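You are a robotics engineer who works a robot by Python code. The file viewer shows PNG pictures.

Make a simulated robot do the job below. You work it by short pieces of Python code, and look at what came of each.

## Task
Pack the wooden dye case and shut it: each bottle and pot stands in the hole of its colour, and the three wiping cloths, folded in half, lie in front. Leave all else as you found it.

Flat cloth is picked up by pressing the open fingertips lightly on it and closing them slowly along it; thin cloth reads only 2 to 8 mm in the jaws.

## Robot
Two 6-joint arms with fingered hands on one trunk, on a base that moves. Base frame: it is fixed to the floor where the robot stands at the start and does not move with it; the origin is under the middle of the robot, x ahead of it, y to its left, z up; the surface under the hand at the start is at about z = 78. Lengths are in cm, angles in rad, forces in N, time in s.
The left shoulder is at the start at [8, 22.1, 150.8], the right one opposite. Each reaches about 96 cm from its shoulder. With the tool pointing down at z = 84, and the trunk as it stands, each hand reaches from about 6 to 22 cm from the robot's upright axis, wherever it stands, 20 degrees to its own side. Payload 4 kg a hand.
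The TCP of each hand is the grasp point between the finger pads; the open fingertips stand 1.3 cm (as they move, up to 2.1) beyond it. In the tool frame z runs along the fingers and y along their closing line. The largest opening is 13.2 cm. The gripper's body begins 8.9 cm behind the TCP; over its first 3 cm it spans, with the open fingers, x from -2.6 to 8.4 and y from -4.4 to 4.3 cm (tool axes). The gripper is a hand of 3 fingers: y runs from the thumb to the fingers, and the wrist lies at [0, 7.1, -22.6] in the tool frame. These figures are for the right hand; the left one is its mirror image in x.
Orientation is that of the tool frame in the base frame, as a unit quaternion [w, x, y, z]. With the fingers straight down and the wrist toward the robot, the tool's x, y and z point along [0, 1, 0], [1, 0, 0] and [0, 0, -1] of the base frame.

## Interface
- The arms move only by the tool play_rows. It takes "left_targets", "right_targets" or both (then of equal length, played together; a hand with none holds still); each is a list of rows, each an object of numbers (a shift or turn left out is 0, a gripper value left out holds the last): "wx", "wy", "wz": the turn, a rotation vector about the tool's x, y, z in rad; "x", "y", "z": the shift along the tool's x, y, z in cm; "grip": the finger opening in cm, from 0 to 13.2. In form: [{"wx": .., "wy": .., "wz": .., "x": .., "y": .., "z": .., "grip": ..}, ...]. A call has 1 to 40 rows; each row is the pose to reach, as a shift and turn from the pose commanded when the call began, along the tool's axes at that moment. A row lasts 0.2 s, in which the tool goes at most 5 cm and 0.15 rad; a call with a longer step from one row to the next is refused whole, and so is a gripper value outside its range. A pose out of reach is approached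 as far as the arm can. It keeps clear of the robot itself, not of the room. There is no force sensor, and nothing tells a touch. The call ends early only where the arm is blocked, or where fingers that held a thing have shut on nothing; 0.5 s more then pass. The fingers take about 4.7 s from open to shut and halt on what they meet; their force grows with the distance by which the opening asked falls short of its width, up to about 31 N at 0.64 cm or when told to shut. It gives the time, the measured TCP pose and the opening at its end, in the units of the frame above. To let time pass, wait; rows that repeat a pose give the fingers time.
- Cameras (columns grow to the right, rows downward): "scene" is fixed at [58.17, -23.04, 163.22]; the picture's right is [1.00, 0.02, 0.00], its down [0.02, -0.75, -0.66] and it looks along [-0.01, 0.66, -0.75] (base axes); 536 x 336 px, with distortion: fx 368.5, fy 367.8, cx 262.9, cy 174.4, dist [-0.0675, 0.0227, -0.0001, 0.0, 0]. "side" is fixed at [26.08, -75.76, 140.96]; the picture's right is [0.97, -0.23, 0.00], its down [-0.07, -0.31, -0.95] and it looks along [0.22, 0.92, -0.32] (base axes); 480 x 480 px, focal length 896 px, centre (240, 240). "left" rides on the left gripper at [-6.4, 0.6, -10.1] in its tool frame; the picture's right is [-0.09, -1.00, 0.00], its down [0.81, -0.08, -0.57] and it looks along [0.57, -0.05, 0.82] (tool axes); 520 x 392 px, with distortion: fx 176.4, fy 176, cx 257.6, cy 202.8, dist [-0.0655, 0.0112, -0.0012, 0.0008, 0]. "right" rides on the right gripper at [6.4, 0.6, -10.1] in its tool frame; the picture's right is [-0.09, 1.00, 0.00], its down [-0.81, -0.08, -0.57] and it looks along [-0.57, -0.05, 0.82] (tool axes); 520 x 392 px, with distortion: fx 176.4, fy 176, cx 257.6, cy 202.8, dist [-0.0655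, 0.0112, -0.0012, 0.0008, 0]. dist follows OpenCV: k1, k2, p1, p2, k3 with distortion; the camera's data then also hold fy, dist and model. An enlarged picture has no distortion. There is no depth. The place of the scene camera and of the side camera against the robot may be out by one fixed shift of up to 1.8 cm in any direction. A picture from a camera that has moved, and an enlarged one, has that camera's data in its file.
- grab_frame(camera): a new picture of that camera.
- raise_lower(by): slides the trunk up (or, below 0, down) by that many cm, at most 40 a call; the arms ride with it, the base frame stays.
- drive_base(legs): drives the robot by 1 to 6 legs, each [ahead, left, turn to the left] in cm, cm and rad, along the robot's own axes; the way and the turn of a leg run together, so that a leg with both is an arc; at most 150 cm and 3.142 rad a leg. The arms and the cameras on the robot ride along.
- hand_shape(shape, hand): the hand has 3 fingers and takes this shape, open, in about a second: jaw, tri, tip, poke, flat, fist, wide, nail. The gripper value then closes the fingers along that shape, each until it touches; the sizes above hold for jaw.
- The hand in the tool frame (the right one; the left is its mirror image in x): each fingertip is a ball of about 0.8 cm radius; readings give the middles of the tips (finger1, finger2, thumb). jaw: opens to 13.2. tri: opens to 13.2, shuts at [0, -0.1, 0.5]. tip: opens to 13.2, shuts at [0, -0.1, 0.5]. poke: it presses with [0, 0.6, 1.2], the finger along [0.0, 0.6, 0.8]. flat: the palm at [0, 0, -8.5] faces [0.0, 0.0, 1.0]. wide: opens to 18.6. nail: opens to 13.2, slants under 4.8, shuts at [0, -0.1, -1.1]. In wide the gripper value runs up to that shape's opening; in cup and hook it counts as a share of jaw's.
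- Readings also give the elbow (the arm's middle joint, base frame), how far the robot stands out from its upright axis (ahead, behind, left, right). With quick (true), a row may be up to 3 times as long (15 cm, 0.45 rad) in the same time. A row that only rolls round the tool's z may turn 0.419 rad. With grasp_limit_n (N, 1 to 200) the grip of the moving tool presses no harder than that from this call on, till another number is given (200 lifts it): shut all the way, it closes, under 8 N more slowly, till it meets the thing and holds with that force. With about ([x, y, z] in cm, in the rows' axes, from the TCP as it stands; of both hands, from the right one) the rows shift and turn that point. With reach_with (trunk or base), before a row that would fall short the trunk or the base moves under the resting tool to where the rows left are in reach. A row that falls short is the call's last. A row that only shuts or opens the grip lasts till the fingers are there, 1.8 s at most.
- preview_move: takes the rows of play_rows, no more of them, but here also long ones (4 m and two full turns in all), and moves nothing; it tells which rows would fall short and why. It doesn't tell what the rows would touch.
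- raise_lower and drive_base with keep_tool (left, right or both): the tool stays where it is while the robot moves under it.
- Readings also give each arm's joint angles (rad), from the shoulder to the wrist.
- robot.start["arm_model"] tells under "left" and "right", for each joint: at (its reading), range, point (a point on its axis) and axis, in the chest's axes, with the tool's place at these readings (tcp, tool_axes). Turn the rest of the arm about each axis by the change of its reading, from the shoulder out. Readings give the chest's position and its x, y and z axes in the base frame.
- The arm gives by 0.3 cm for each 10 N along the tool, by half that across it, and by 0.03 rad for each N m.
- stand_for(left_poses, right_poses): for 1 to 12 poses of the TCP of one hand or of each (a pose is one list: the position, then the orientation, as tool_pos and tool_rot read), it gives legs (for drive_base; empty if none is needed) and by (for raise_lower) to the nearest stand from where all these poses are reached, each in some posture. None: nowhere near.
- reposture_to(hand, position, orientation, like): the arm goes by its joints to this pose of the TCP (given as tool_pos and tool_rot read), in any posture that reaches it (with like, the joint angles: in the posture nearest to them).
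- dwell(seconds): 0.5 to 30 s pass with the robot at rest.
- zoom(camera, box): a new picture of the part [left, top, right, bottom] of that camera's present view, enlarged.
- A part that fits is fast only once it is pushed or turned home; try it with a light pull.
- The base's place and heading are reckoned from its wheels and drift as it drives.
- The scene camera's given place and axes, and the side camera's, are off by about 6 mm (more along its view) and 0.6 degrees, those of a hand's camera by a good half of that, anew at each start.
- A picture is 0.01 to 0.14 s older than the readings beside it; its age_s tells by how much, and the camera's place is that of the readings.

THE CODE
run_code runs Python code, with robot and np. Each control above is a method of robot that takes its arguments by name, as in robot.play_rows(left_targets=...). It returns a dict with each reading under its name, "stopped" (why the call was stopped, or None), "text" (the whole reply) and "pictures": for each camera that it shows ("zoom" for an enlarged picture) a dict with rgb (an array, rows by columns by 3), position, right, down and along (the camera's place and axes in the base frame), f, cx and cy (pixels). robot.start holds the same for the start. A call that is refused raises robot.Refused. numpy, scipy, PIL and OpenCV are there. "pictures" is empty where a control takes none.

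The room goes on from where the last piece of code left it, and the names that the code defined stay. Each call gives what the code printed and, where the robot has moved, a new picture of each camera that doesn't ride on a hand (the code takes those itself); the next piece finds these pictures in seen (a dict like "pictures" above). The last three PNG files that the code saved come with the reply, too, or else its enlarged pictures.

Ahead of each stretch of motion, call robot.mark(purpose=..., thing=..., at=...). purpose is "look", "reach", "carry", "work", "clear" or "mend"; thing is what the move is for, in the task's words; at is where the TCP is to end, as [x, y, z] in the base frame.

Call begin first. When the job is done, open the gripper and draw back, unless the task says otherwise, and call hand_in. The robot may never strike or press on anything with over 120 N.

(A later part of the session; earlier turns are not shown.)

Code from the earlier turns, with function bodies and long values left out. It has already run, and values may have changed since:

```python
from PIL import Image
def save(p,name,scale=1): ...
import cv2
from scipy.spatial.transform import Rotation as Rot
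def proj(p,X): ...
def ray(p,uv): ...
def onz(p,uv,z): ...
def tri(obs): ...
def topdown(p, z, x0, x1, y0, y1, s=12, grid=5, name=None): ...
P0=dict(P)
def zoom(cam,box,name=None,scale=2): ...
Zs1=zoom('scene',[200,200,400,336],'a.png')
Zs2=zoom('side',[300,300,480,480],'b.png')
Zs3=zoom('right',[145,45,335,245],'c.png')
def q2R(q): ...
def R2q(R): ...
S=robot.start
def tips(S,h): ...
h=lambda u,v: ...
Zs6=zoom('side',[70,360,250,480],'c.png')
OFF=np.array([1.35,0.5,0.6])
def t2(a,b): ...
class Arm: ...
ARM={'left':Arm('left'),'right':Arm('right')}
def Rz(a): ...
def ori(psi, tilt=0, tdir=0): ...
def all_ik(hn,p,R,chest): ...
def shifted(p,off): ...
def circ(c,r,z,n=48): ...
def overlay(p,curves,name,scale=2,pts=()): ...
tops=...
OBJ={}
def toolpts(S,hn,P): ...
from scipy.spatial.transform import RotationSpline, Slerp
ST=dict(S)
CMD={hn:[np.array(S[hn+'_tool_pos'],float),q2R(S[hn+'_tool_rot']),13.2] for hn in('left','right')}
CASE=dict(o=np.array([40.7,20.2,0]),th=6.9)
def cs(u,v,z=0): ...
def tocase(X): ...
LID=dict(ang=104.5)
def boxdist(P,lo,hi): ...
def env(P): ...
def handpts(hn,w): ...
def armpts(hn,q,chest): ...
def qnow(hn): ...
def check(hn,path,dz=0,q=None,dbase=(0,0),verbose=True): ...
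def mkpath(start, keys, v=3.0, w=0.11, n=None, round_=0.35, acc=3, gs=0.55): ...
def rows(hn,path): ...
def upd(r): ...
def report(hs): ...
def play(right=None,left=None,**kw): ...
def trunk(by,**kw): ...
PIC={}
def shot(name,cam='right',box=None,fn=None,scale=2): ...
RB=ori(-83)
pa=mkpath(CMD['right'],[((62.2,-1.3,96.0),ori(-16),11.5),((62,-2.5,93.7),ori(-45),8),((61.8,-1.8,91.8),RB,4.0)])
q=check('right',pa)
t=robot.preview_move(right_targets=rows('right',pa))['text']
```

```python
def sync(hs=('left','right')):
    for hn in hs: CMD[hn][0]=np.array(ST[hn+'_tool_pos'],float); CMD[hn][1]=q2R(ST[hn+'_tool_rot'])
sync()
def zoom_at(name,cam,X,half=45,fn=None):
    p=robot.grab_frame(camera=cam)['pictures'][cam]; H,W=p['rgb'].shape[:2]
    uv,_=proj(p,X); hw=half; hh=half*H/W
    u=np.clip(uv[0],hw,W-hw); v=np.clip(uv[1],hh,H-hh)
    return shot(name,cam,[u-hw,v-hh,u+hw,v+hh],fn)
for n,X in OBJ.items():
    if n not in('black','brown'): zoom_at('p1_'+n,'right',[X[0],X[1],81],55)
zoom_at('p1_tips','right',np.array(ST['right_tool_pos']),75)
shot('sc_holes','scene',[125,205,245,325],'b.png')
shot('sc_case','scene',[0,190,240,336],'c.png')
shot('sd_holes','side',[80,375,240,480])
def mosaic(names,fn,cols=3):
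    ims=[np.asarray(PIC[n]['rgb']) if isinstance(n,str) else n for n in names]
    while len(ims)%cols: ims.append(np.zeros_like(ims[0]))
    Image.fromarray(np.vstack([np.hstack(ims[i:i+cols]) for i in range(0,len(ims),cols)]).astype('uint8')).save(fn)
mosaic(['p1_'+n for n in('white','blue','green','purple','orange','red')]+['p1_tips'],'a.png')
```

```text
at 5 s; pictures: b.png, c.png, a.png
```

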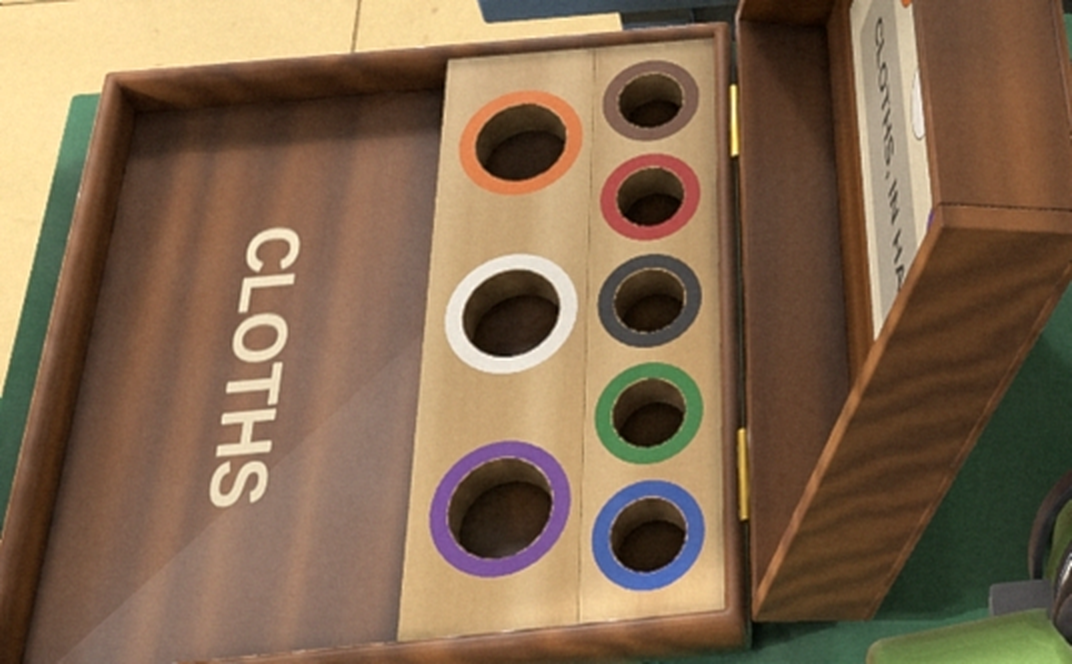

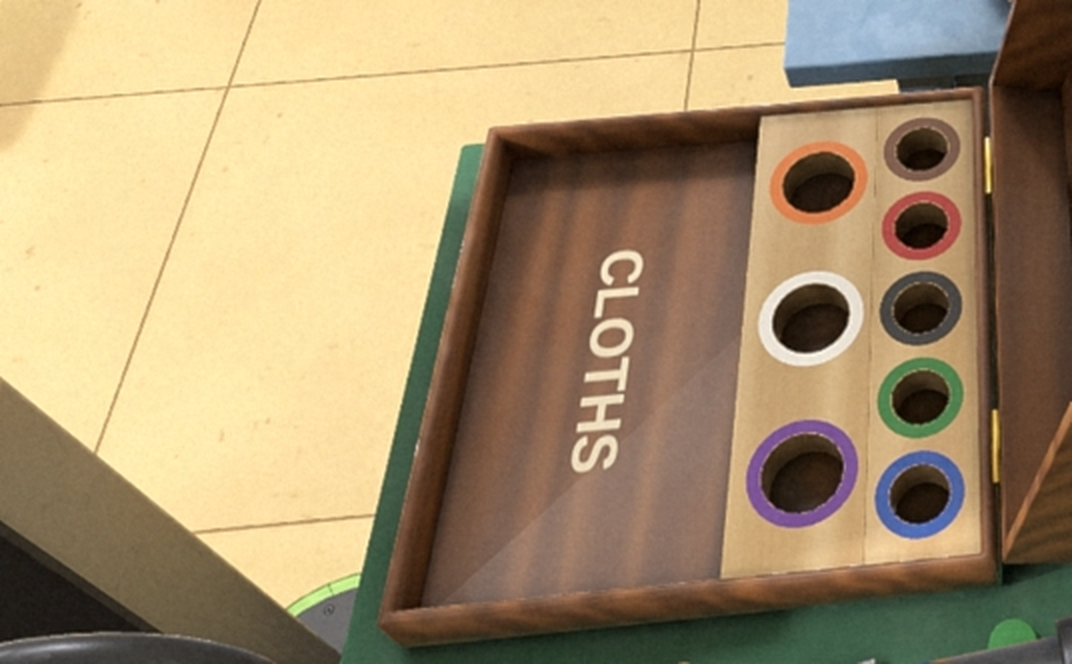

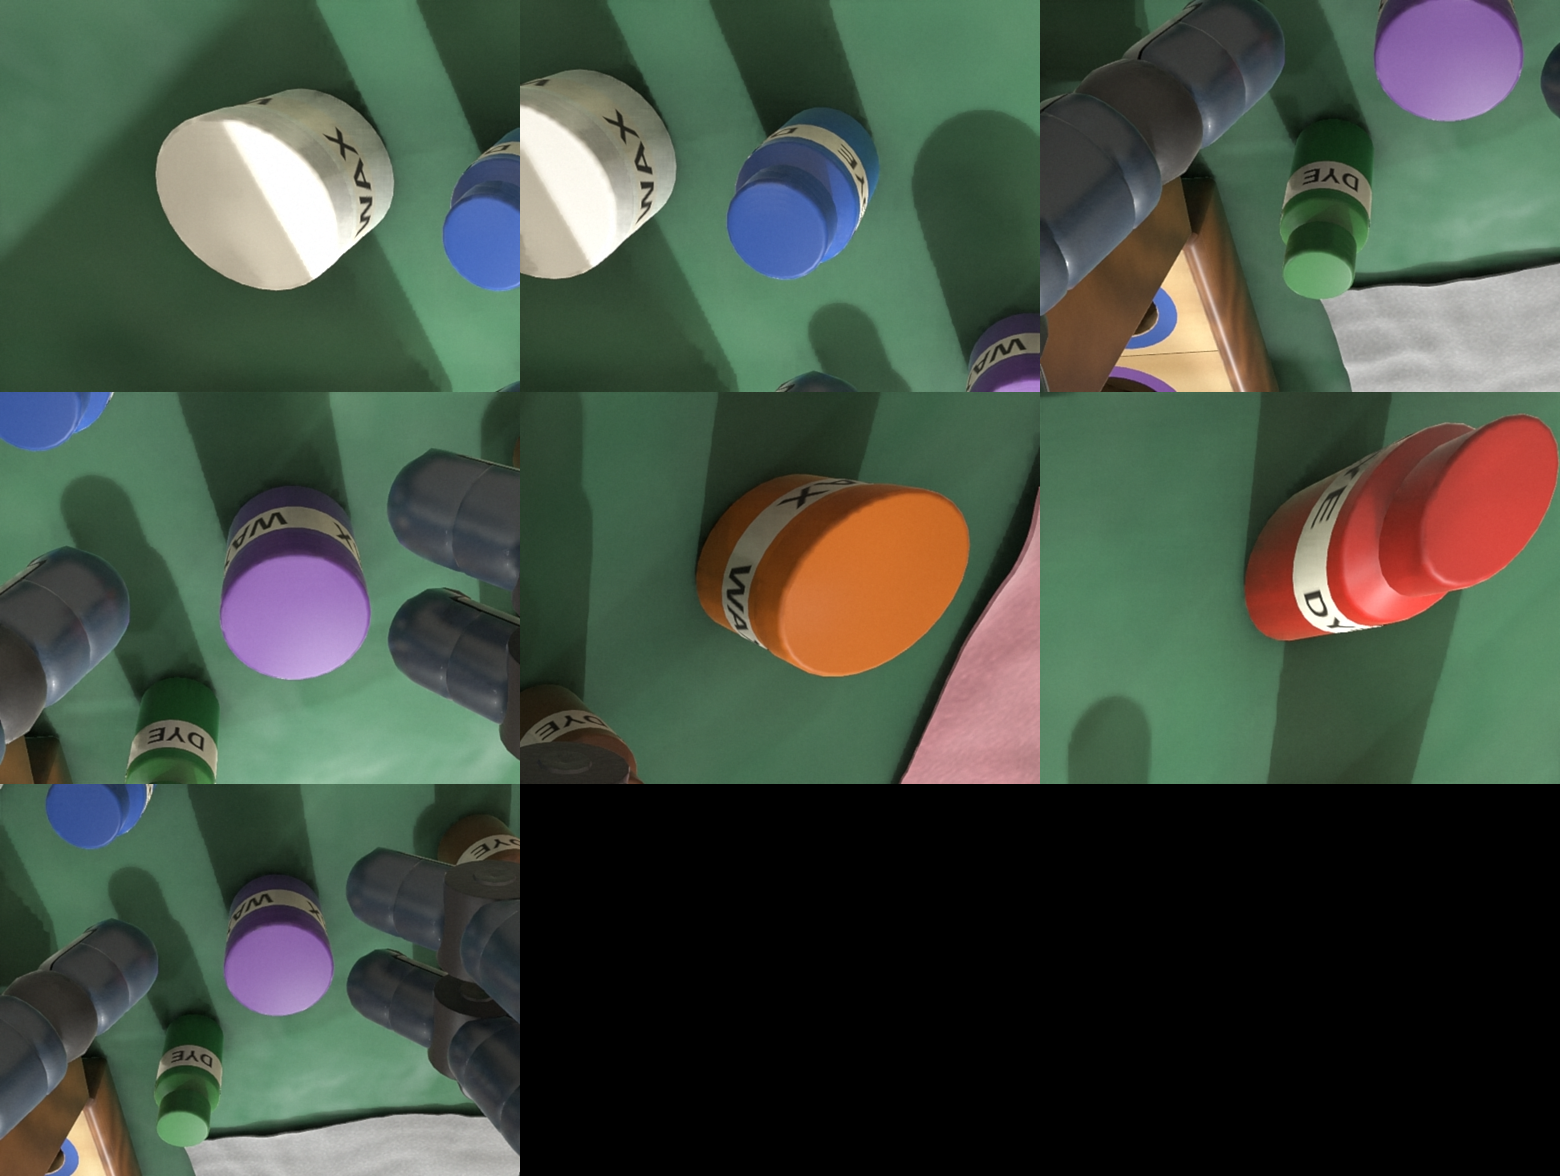

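```python
from scipy.optimize import least_squares
from scipy.ndimage import map_coordinates, gaussian_filter
POTS=('white','purple','orange'); BOTS=('brown','red','black','green','blue')
V={}; PRI={}
def setv(k,val,sig=None):
    V[k]=np.atleast_1d(np.array(val,float)); PRI[k]=(V[k].copy(),sig)
for c in('right','left'): setv(c+'_t',[0,0,0],.35); setv(c+'_r',[0,0,0],np.radians(.4))
for c in('scene','side'): setv(c+'_t',-OFF,.7); setv(c+'_r',[0,0,0],np.radians(.6))
setv('zt',78,1); setv('hp',4.5,1); setv('hb',6.5,1); setv('rp',2.1,.3); setv('rpb',2.05,.3); setv('rc',1.1,.3); setv('rb',1.48,.3); setv('rtip',.8,.1)
for n,X in OBJ.items(): setv(n,X[:2],3)
def cam(p):
    if isinstance(p,str): p=PIC[p]
    q=dict(p); c=p['cam']
    Rm=p['tR'] if c in('left','right') else np.eye(3)
    q['position']=p['position']+Rm@V[c+'_t']; D=Rot.from_rotvec(Rm@V[c+'_r']).as_matrix()
    if 'pose' in p and p['pose'] in V:
        e=V[p['pose']]; q['position']=q['position']+e[:3]*0.05; D=Rot.from_rotvec(e[3:]*0.002).as_matrix()@D
    for k in('right','down','along'): q[k]=D@p[k]
    return q
def rays(p,UV):
    UV=np.asarray(UV,float); o,d=None,None
    x=(UV[:,0]-p['cx'])/p['f']; y=(UV[:,1]-p['cy'])/p.get('fy',p['f'])
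    if p.get('dist') is not None:
        k1,k2,p1,p2,k3=p['dist']; x0,y0=x,y
        for i in range(12):
            r2=x*x+y*y; f=1+k1*r2+k2*r2*r2+k3*r2**3
            x,y=(x0-(2*p1*x*y+p2*(r2+2*x*x)))/f,(y0-(p1*(r2+2*y*y)+2*p2*x*y))/f
    d=x[:,None]*p['right']+y[:,None]*p['down']+p['along']; return p['position'],d/np.linalg.norm(d,axis=1)[:,None]
def feat(f):
    kind,n=f
    if kind=='top': return V[n],(V['rp'] if n in POTS else V['rc'])[0],(V['zt']+(V['hp'] if n in POTS else V['hb']))[0]
    if kind=='bot': return V[n],(V['rpb'] if n in POTS else V['rb'])[0],V['zt'][0]+.05
    if kind=='ring': return V['h_'+n],(V['Rr'] if n in POTS else V['rr'])[0],V['zi'][0]
OBS=[]
def resid_one(o):
    p=cam(o['pic'])
    if o['t']=='pt':
        c,r,z=feat(o['f']); uv,d=proj(p,[c[0],c[1],z]); return (uv-o['uv'])*d/p['f']/0.15
    if o['t']=='tippt':
        uv,d=proj(p,p['tp']+p['tR']@p['tips'][o['f']]); return (uv-o['uv'])*d/p['f']/0.08
    org,d=rays(p,o['uv'])
    if o['t']=='circ':
        c,r,z=feat(o['f']); s=(z-org[2])/d[:,2]; X=org+d*s[:,None]; e=X[:,:2]-c; L=np.linalg.norm(e,axis=1); nrm=e/L[:,None]
        # distance across the ray
        g=np.sqrt(1+((nrm*d[:,:2]).sum(1)/d[:,2])**2)
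        return (L-r)/g/o.get('sig',0.03)/np.sqrt(max(len(L)/4,1))
    if o['t']=='ball':
        T=p['tp']+p['tR']@p['tips'][o['f']]; return (np.linalg.norm(np.cross(T-org,d),axis=1)-V['rtip'])/0.05/np.sqrt(max(len(d)/2,1))
def solve(keys=None,obs=None,verbose=True):
    obs=OBS if obs is None else obs; keys=keys or list(V); sz=[len(V[k]) for k in keys]
    def put(x):
        i=0
        for k,s in zip(keys,sz): V[k]=x[i:i+s].copy(); i+=s
    def f(x):
        put(x); return np.concatenate([resid_one(o) for o in obs]+[(V[k]-PRI[k][0])/PRI[k][1] for k in keys])
    s=least_squares(f,np.concatenate([V[k] for k in keys]),loss='soft_l1',f_scale=1.0,x_scale='jac',max_nfev=25); put(s.x)
    sd=np.sqrt(np.diag(np.linalg.inv(s.jac.T@s.jac))); i=0
    if verbose:
        print('cost %.1f'%s.cost,'n',len(s.fun))
        for k,z in zip(keys,sz):
            m=57.3 if k.endswith('_r') else 1
            if not k.startswith('pose'): print(' ',k,V[k]*m,'+-',sd[i:i+z]*m,end=';')
            i+=z
        print()
def edges(p,UV,N,rng,thr=4):
    if 'sm' not in p: p['sm']=np.stack([gaussian_filter(np.sqrt(np.asarray(p['rgb'],float)[...,k])*16,0.8) for k in range(3)],-1)
    im=p['sm']; t=np.arange(-rng,rng+.01,.25); out=[]
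    for uv,n in zip(UV,N):
        Q=uv+t[:,None]*n
        if Q.min()<2 or Q[:,0].max()>im.shape[1]-3 or Q[:,1].max()>im.shape[0]-3: continue
        c=np.stack([map_coordinates(im[...,k],[Q[:,1],Q[:,0]],order=1) for k in range(3)],-1)
        g=np.linalg.norm(c[4:]-c[:-4],axis=1); i=int(g.argmax())
        if g[i]>thr and 0<i<len(g)-1:
            lo,hi=max(i-4,0),min(i+5,len(g)); ww=np.maximum(g[lo:hi]-0.6*g[i],0); out.append(uv+n*(ww@t[2:-2][lo:hi])/ww.sum())
    return np.array(out)
def occluded(p,X,extra=0.25):
    # hidden by the hand that carries the camera
    if p['cam'] not in('left','right'): return np.zeros(len(X),bool)
    w=p['tips'][0,1]-p['tips'][2,1]-1.7; H=handpts(p['cam'],w); H=H[:21]; 
    H=np.vstack([H]+[(H[i]+H[i+1])/2 for i in range(17) if i%6!=5]); C=p['tp']+H[:,:3]@p['tR'].T
    d=X-p['position']; L=np.linalg.norm(d,axis=1); d=d/L[:,None]; e=C-p['position']
    al=d@e.T; ds=np.sqrt(np.maximum((e*e).sum(1)[None]-al**2,0))
    return ((ds<H[:,3]+extra)&(al<L[:,None]+.5)&(al>0)).any(1)
def addcirc(pic,f,rngcm=.25,mask=None,obs=None,sig=0.03):
    p=cam(pic); c,r,z=feat(f); X=circ(c,r,z,72)[:-1]; X2=circ(c,r+.01,z,72)[:-1]
    uv,d=proj(p,X); tg=np.roll(uv,-1,0)-np.roll(uv,1,0); N=np.c_[tg[:,1],-tg[:,0]]; N/=np.linalg.norm(N,axis=1)[:,None]
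    facing=((X[:,:2]-c)*(p['position'][:2]-X[:,:2])).sum(1)/r/np.linalg.norm(p['position']-X,axis=1)
    m={'top':facing<-0.02,'bot':facing>0.12,'ring':facing<9}[f[0]]&~occluded(p,X)&(d>0)
    if mask is not None: m&=mask(X,uv)
    if m.sum()<5: return
    E=edges(PIC[pic],uv[m],N[m],max(2,rngcm*p['f']/d.mean()))
    obs=OBS if obs is None else obs
    obs[:]=[o for o in obs if not(o['pic']==pic and o['f']==f and o['t']=='circ')]
    if len(E)>=5: obs.append(dict(t='circ',pic=pic,f=f,uv=E,sig=sig))
def addball(pic,i,rngcm=.15):
    p=cam(pic); T=p['tp']+p['tR']@p['tips'][i]; d=T-p['position']; L=np.linalg.norm(d); d/=L
    inw=p['tR']@np.array([0,-1 if i<2 else 1,.15]); e1=inw-d*(inw@d); e1/=np.linalg.norm(e1); e2=np.cross(d,e1)
    a=np.radians(np.arange(-60,61,6)); D=np.cos(a)[:,None]*e1+np.sin(a)[:,None]*e2
    uv,_=proj(p,T+D*V['rtip'][0]); u2,_=proj(p,T+D*(V['rtip'][0]+.01)); N=u2-uv; N/=np.linalg.norm(N,axis=1)[:,None]
    E=edges(PIC[pic],uv,N,rngcm*p['f']/L)
    OBS[:]=[o for o in OBS if not(o['pic']==pic and o['f']==i and o['t']=='ball')]
    if len(E)>4: OBS.append(dict(t='ball',pic=pic,f=i,uv=E))
def show(pic,fs=(),tipsq=False,scale=1,obs=None,curves=()):
    p=cam(pic); im=np.ascontiguousarray(cv2.resize(np.asarray(p['rgb']).astype('uint8'),None,fx=scale,fy=scale,interpolation=cv2.INTER_CUBIC))
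    Cs=[circ(*feat(f)) for f in fs]+list(curves)
    if tipsq:
        for t in p['tips']:
            T=p['tp']+p['tR']@t; d=T-p['position']; d/=np.linalg.norm(d); e1=np.cross(d,[.3,.5,.8]); e1/=np.linalg.norm(e1); e2=np.cross(d,e1); a=np.linspace(0,6.3,40)
            Cs.append(T+V['rtip'][0]*(np.cos(a)[:,None]*e1+np.sin(a)[:,None]*e2))
    for C in Cs:
        uv,d=proj(p,C)
        if (d>0).all() and np.abs(uv).max()<5000: cv2.polylines(im,[np.round(((uv+.5)*scale-.5)*16).astype(np.int32)],False,(0,255,255),1,cv2.LINE_AA,4)
    for o in (OBS if obs is None else obs):
        if o['pic']==pic and o['t'] in('circ','ball'):
            for u in o['uv']: cv2.circle(im,(int(round((u[0]+.5)*scale-.5)),int(round((u[1]+.5)*scale-.5))),1,(255,0,255),-1)
    return im
for n,uv in tops.items(): OBS.append(dict(t='pt',pic='s0z',f=('top',n),uv=np.array(h(*uv))))
for n,uv in dict(white=(247,202),blue=(257,229),green=(278,274),purple=(295,227),orange=(348,193),red=(450,110)).items(): OBS.append(dict(t='pt',pic='p1_'+n,f=('top',n),uv=np.array(uv,float)))
for i,uv in enumerate([(385,104),(384,203),(121,176)]): OBS.append(dict(t='tippt',pic='p1_tips',f=i,uv=np.array(uv,float)))
KEYS=['right_t','right_r','zt','hp','hb','rp','rpb','rc','rb','rtip']+list(OBJ)
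solve(KEYS)
mosaic([show('p1_'+n,[('top',n),('bot',n)]) for n in('white','blue','green','purple','orange','red')]+[show('p1_tips',tipsq=True),show('s0z',[(k,n) for n in OBJ for k in('top','bot')],tipsq=True)],'a.png')
```

```text
cost 4.0 n 64
  right_t [-0.09  0.1  -0.65] +- [0.14 0.11 0.21];  right_r [-0.22 -0.04 -0.16] +- [0.32 0.29 0.4 ];  zt [77.98] +- [0.61];  hp [4.52] +- [0.61];  hb [6.46] +- [0.61];  rp [2.1] +- [0.3];  rpb [2.05] +- [0.3];  rc [1.1] +- [0.3];  rb [1.48] +- [0.3];  rtip [0.8] +- [0.1];  white [62.1  9.8] +- [0.14 0.19];  blue [61.95  3.14] +- [0.12 0.13];  green [48.26  0.7 ] +- [0.26 0.15];  purple [55.3  -3.16] +- [0.18 0.14];  black [ 51.48 -11.84] +- [0.24 0.3 ];  brown [ 58.84 -11.32] +- [0.19 0.29];  orange [ 64.39 -17.13] +- [0.17 0.35];  red [ 71.44 -13.54] +- [0.21 0.3 ];
at 5 s; pictures: a.png
```

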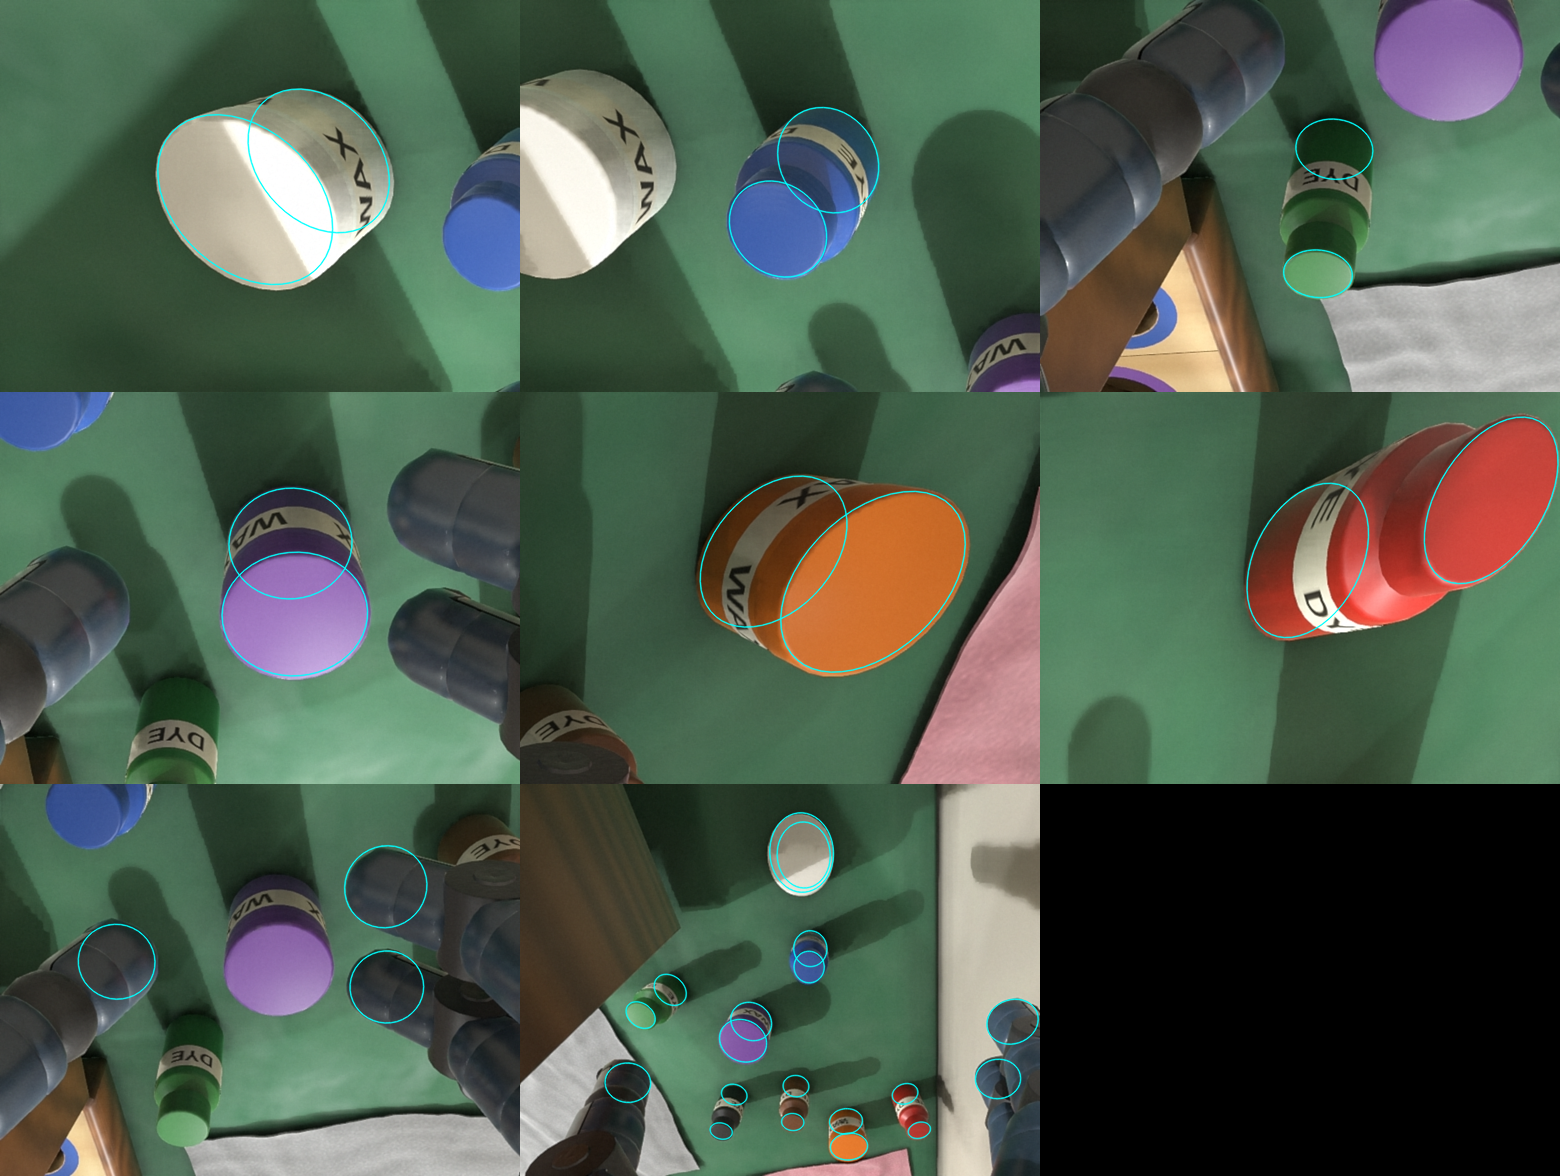

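```python
setv('zi',81.4,.5); setv('rr',2.4,.2); setv('Rr',3.0,.2)
CASE['o']=np.array([40.7,20.2,0])
HU=dict(brown=(0,11.15),red=(0,5.57),black=(0,0),green=(0,-5.57),blue=(0,-11.15),orange=(-6.33,9.27),white=(-6.33,0),purple=(-6.33,-9.27))
for n,uv in HU.items(): setv('h_'+n,cs(*uv)[:2],1.5)
seeds={'sc_holes':dict(brown=(651,100),red=(650,196),black=(650,300),green=(649,413),blue=(649,534),orange=(521,142),white=(511,313),purple=(500,508))}
for n,uv in seeds['sc_holes'].items(): OBS.append(dict(t='pt',pic='sc_holes',f=('ring',n),uv=np.array(h(*uv))))
Zs6['cam']='side'; PIC['sd6']=Zs6; Zs2['cam']='side'; PIC['sd2']=Zs2; Zs1['cam']='scene'; PIC['sc1']=Zs1
for n,uv in zip(('brown','red','black','green','orange','white'),[(498,530),(559,635),(627,749),(699,873),(269,609),(362,801)]): OBS.append(dict(t='pt',pic='sd6',f=('ring',n),uv=np.array(h(*uv))))
for pic,n,uv in(('sc1','white',(486,473)),('sc1','blue',(491,608)),('sc1','green',(182,655)),('sd2','white',(420,811)),('sd2','blue',(537,904))): OBS.append(dict(t='pt',pic=pic,f=('top',n),uv=np.array(h(*uv))))
# fingertip seen by the fixed cameras at the start
for pic,i,uv in(('sc1',2,(324,497)),('sd2',2,(243,367)),('sd2',0,(905,268)),('sc1',1,(718,533))):
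    PIC[pic]['tp']=PIC['s0']['tp']; PIC[pic]['tR']=PIC['s0']['tR']; PIC[pic]['tips']=PIC['s0']['tips']; OBS.append(dict(t='tippt',pic=pic,f=i,uv=np.array(h(*uv))))
for it in range(2):
    for n in('white','blue','green','purple','orange','red'):
        for k in('top','bot'): addcirc('p1_'+n,(k,n),.2)
    for n in OBJ:
        for k in('top','bot'): addcirc('s0z',(k,n),.2,sig=.05)
    for i in range(3): addball('p1_tips',i); addball('s0z',i)
    OBS[:]=[o for o in OBS if not(o['t'] in('pt','tippt') and PIC[o['pic']]['cam']=='right')]
    if it:
        for n in HU: addcirc('sc_holes',('ring',n),.3,sig=.05)
        for n in ('brown','red','black','green','orange','white'): addcirc('sd6',('ring',n),.2,sig=.05)
    solve([k for k in V if not k.startswith('left')],verbose=it==1)
mosaic([show('p1_'+n,[('top',n),('bot',n)]) for n in('white','blue','green','purple','orange','red')]+[show('p1_tips',tipsq=True),show('s0z',[(k,n) for n in OBJ for k in('top','bot')],tipsq=True)],'a.png')
Image.fromarray(show('sc_holes',[('ring',n) for n in HU],scale=2)).save('b.png')
```

```text
cost 44.6 n 2091
  right_t [-0.18  0.06 -0.59] +- [0.05 0.04 0.07];  right_r [-0.32  0.15 -0.31] +- [0.08 0.07 0.24];  scene_t [-1.42 -0.73  1.08] +- [0.36 0.38 0.41];  scene_r [-0.35  0.21 -0.08] +- [0.31 0.27 0.27];  side_t [-1.5  -0.49 -0.1 ] +- [0.46 0.42 0.4 ];  side_r [-0.39  0.09 -0.28] +- [0.19 0.2  0.27];  zt [78.1] +- [0.1];  hp [4.58] +- [0.06];  hb [6.44] +- [0.05];  rp [2.15] +- [0.02];  rpb [2.11] +- [0.02];  rc [1.12] +- [0.02];  rb [1.5] +- [0.02];  rtip [0.84] +- [0.03];  white [62.04  9.64] +- [0.04 0.05];  blue [61.94  3.1 ] +- [0.03 0.02];  green [48.4   0.62] +- [0.05 0.05];  purple [55.39 -3.2 ] +- [0.04 0.03];  black [ 51.61 -11.9 ] +- [0.07 0.06];  brown [ 58.92 -11.35] +- [0.06 0.05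];  orange [ 64.4  -16.99] +- [0.08 0.08];  red [ 71.41 -13.44] +- [0.07 0.08];  zi [81.13] +- [0.19];  rr [2.39] +- [0.02];  Rr [3.] +- [0.02];  h_brown [39.68 31.07] +- [0.16 0.29];  h_red [40.33 25.58] +- [0.15 0.25];  h_black [40.99 20.1 ] +- [0.13 0.23];  h_green [41.65 14.61] +- [0.11 0.2 ];  h_blue [42.31  9.12] +- [0.11 0.18];  h_orange [33.6  28.52] +- [0.17 0.29];  h_white [34.7  19.34] +- [0.15 0.24];  h_purple [35.8  10.16] +- [0.13 0.21];
at 5 s; pictures: a.png, b.png
```

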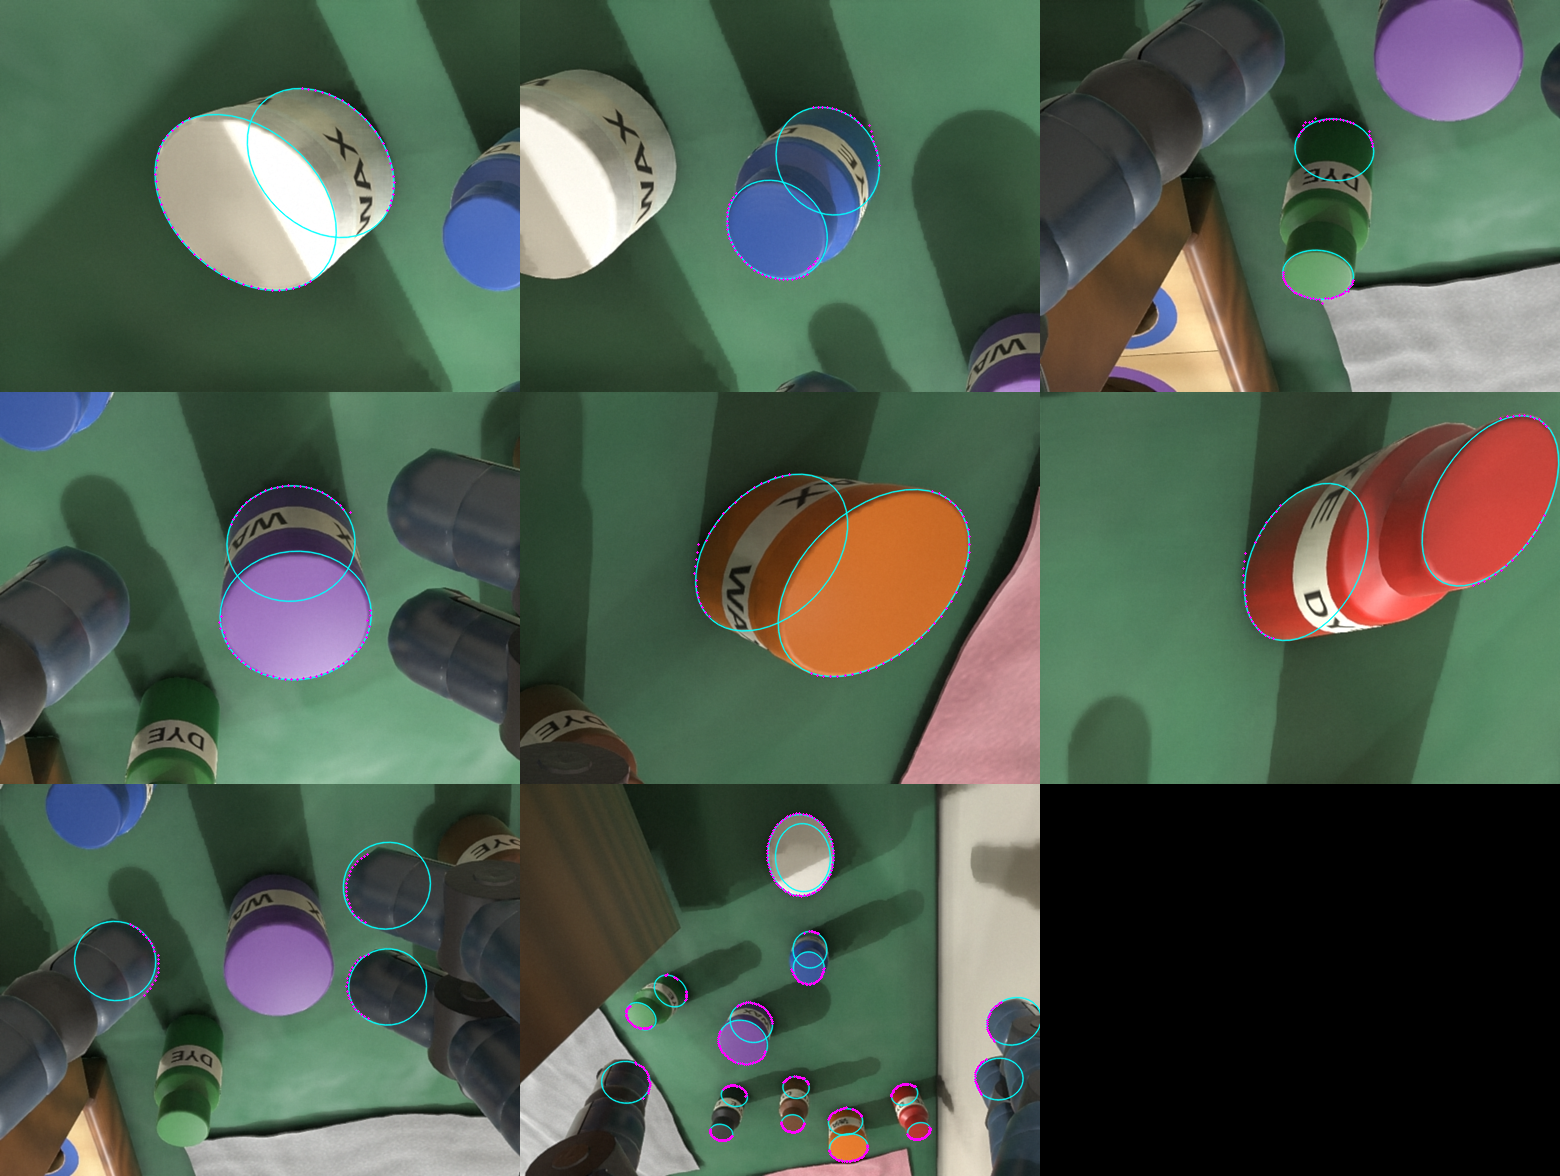

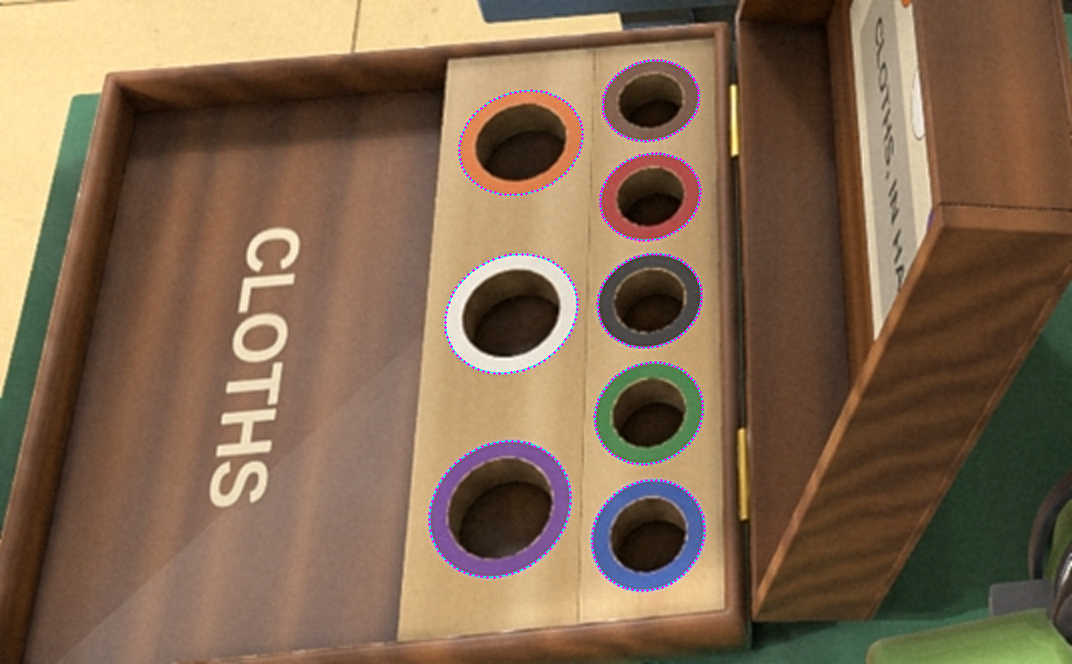

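```python
CASE['o']=np.r_[V['h_black'],0]; CASE['th']=6.83
robot.mark(purpose='reach',thing='blue dye bottle',at=[61.9,3.2,84.4])
r=trunk(-14,keep_tool='right'); sync()
def gpos(n,R,dz=0,xy=None):
    # TCP pose that puts the fingertips round the cap or the pot's lid
    pot=n in POTS; xy=V[n] if xy is None else xy
    zc=V['zt'][0]+(V['hp'][0]-0.65 if pot else V['hb'][0]-0.62)+dz
    return np.r_[xy,zc]-R@np.array([0,0.05 if pot else 0.13,0.43])
g=gpos('blue',RB); print(g)
pa=mkpath(CMD['right'],[(g+[0,0,3.6],RB,3.4),(g+[0,0,2.0],RB,3.4,1.2)],v=2.2)
check('right',pa); r=play(right=pa); sync()
zoom_at('p2_blue','right',np.r_[V['blue'],82],70); zoom_at('p2_white','right',np.r_[V['white'],81],60); shot('p2')
mosaic([show('p2_blue',[('top','blue'),('bot','blue')],True),show('p2_white',[('top','white'),('bot','white')]),show('p2',[(k,n) for n in OBJ for k in('top','bot')])],'a.png',2)
```

```text
left pos [53.32 68.7  97.15] err [0.05 0.03 0.04] rot err(deg) [0. 0. 0.] grip 13.2 q [ 0.72  0.64  1.35 -0.53 -2.   -0.81] chest z 136.73 t 8.1
right pos [61.47 -2.03 92.1 ] err [0.03 0.   0.09] rot err(deg) [-0.   -0.   -0.11] grip 3.96 q [-0.23  0.53  1.4   0.71 -1.78  1.89] chest z 136.73 t 8.1
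[61.92  3.23 84.35]
right 8 rows; ikerr 0.00 margin 0.23 (0, 4) dq 0.05 q [-0.32  0.56  1.18  0.68 -1.58  1.83] {'hand-lid': (2.8, 5, 18), 'hand-wall': (2.2, 5, 21)}
right pos [61.91  3.29 86.29] err [-0.01  0.06 -0.06] rot err(deg) [ 0.14 -0.34 -0.23] grip 3.36 q [-0.32  0.55  1.19  0.68 -1.57  1.83] chest z 136.74 t 10.1
at 10 s; pictures: scene, side, a.png
```

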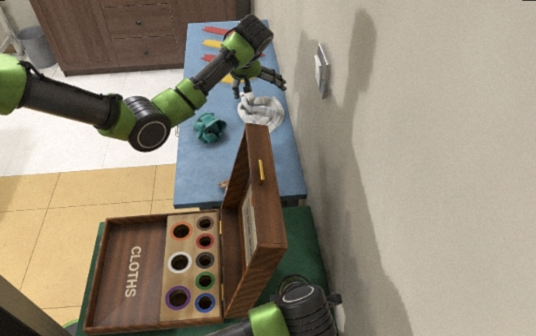

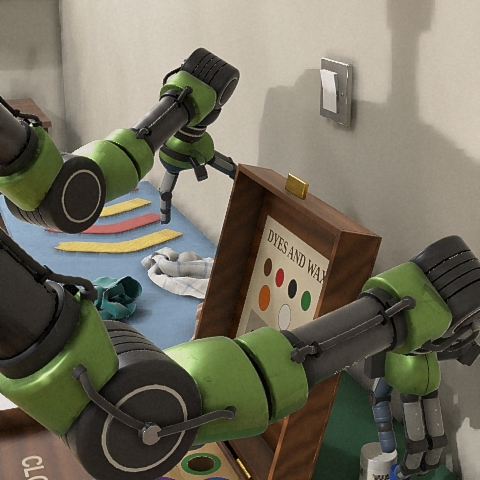

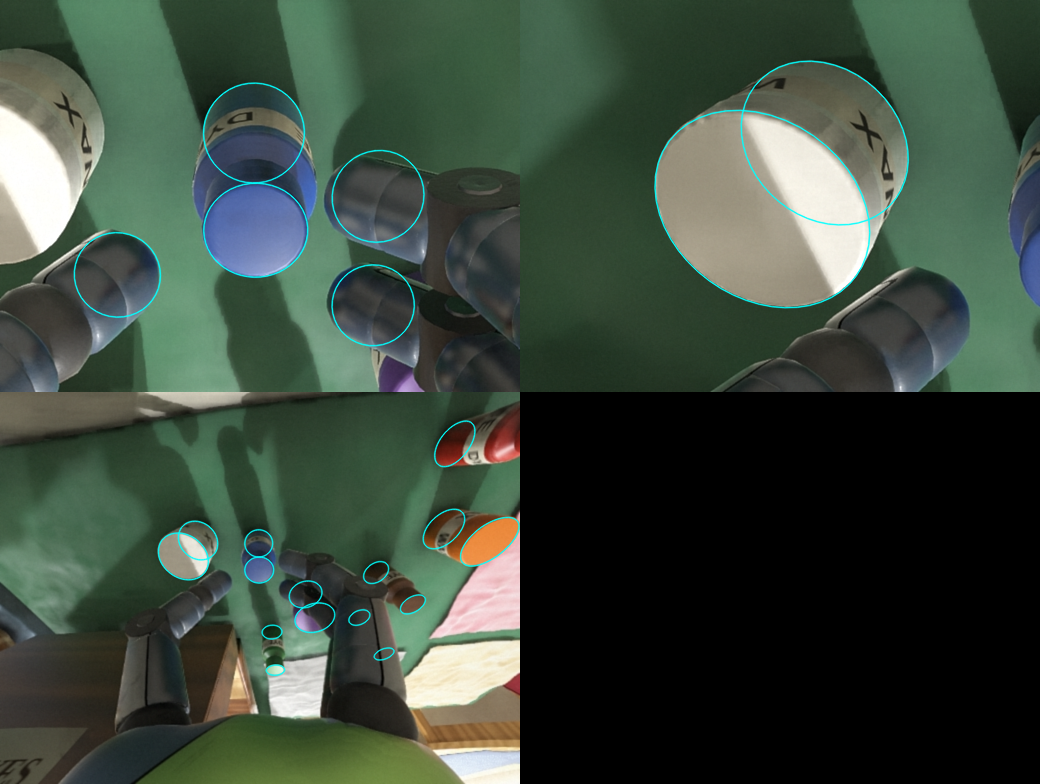

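```python
def syncp(hs=('right',)):
    for hn in hs: CMD[hn][0]=np.array(ST[hn+'_tool_pos'],float)
for n in('blue','white'):
    for k in('top','bot'): addcirc('p2_'+n,(k,n),.15)
for i in range(3): addball('p2_blue',i)
ALLK=lambda:[k for k in V if not k.startswith('left')]
solve(ALLK(),verbose=False); print(V['right_t'],V['right_r']*57.3,V['zt'],V['blue'],V['white'])
g=gpos('blue',RB)
pa=mkpath(CMD['right'],[(g,RB,3.4)],v=1.0,acc=2)
pa+=[(g,RB,0.0)]*2
r=play(right=pa,grasp_limit_n=10); print(ST['right_fingertips'])
zoom_at('g_blue','right',np.r_[V['blue'],82],70)
Image.fromarray(show('g_blue',[('top','blue'),('bot','blue')],True,scale=2)).save('a.png')
```

```text
[-0.19  0.11 -0.58] [-0.26  0.15 -0.15] [78.07] [61.94  3.09] [62.06  9.64]
right pos [61.91  3.15 84.3 ] err [-0.02 -0.07 -0.02] rot err(deg) [ 0.1   0.24 -0.23] grip 1.61 q [-0.32  0.56  1.13  0.68 -1.53  1.8 ] chest z 136.74 t 13.1
[[1.25, 1.43, 0.49], [-1.21, 1.39, 0.47], [0.04, -1.52, 0.32]]
at 13 s; pictures: scene, side, a.png
```

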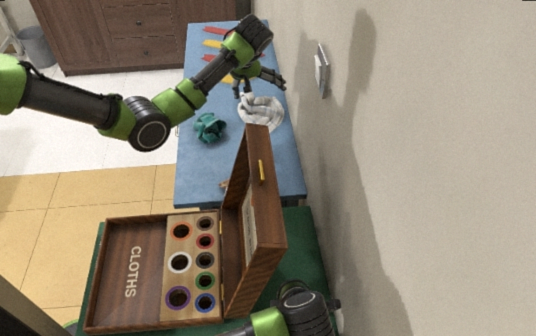

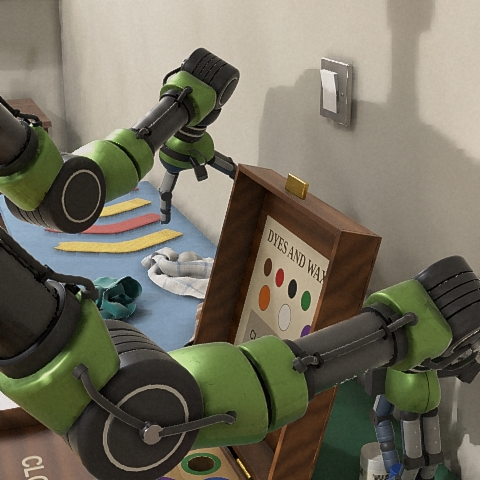

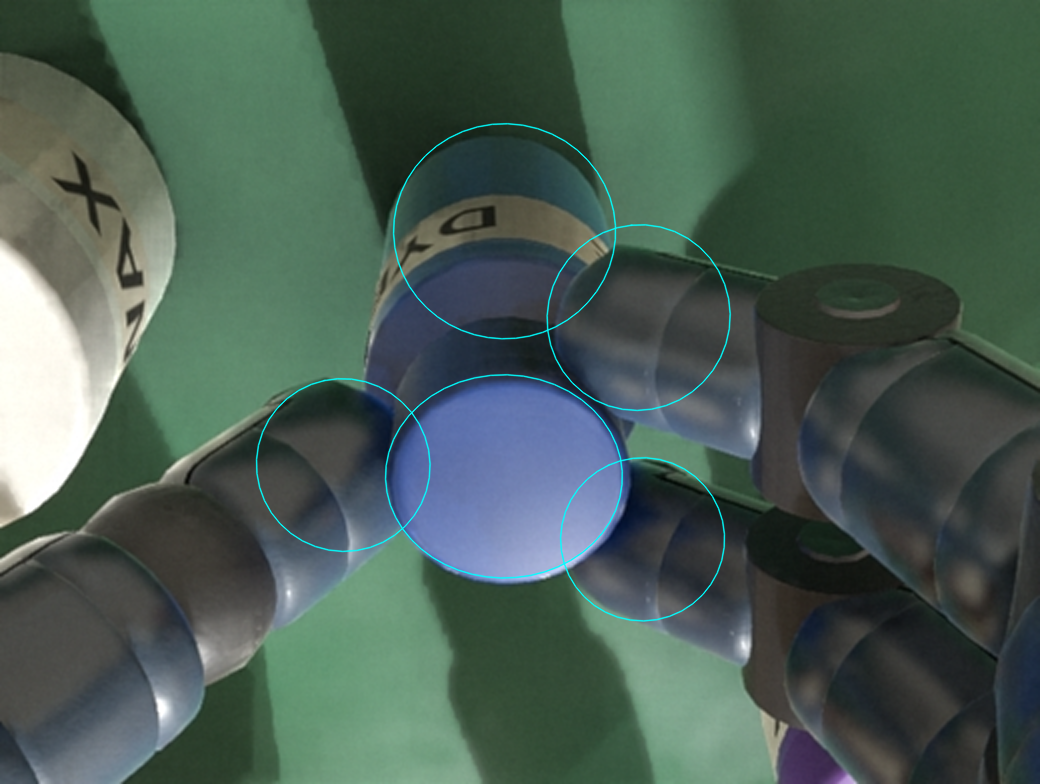

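```python
RH=ori(-73)
def hpos(n,R,up):
    # TCP pose with the thing's foot 'up' over the insert's top
    return gpos(n,R,dz=V['zi'][0]+up-V['zt'][0],xy=V['h_'+n])
hv=hpos('blue',RH,0.8); print(hv)
g=CMD['right'][0]
pa=mkpath(CMD['right'],[(g+[0,0,2.5],RB,0,1.5),((61,-0.5,92),RB,0),((54,-3,93),RB,0),((43,-2,93),ori(-80),0),((39.5,2.5,92),ori(-76),0),(hv+[-.8,-1,2.8],RH,0),(hv,RH,0,1.2)],v=3.2)
check('right',pa)
```

```text
[42.27  9.25 88.16]
right 19 rows; ikerr 0.01 margin 0.10 (9, 4) dq 0.13 q [-0.6   0.19  1.8   0.67 -1.71  2.06] {'hand-lid': (2.4, 17, 21), 'hand-wall': (2.2, 0, 21)}
at 13 s; pictures: none, as the robot has not moved
```

```python
robot.mark(purpose='carry',thing='blue dye bottle',at=[42.3,9.2,85.1])
r=play(right=pa); print(ST['right_fingertips'])
zoom_at('h_blue','right',np.r_[V['h_blue'],84],70); shot('h_blue_w',box=[100,60,360,256])
mosaic([show('h_blue',[('ring',n) for n in HU],scale=2)],'a.png',1)
mosaic([show('h_blue_w',[('ring',n) for n in HU],scale=2)],'b.png',1)
```

```text
right pos [42.25  9.17 88.16] err [-0.02 -0.08 -0.  ] rot err(deg) [-0.03  0.23 -0.09] grip 1.56 q [-0.59  0.19  1.8   0.67 -1.71  2.06] chest z 136.74 t 17.3
[[1.25, 1.43, 0.49], [-1.21, 1.39, 0.47], [0.04, -1.52, 0.32]]
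at 17 s; pictures: scene, side, a.png, b.png
```

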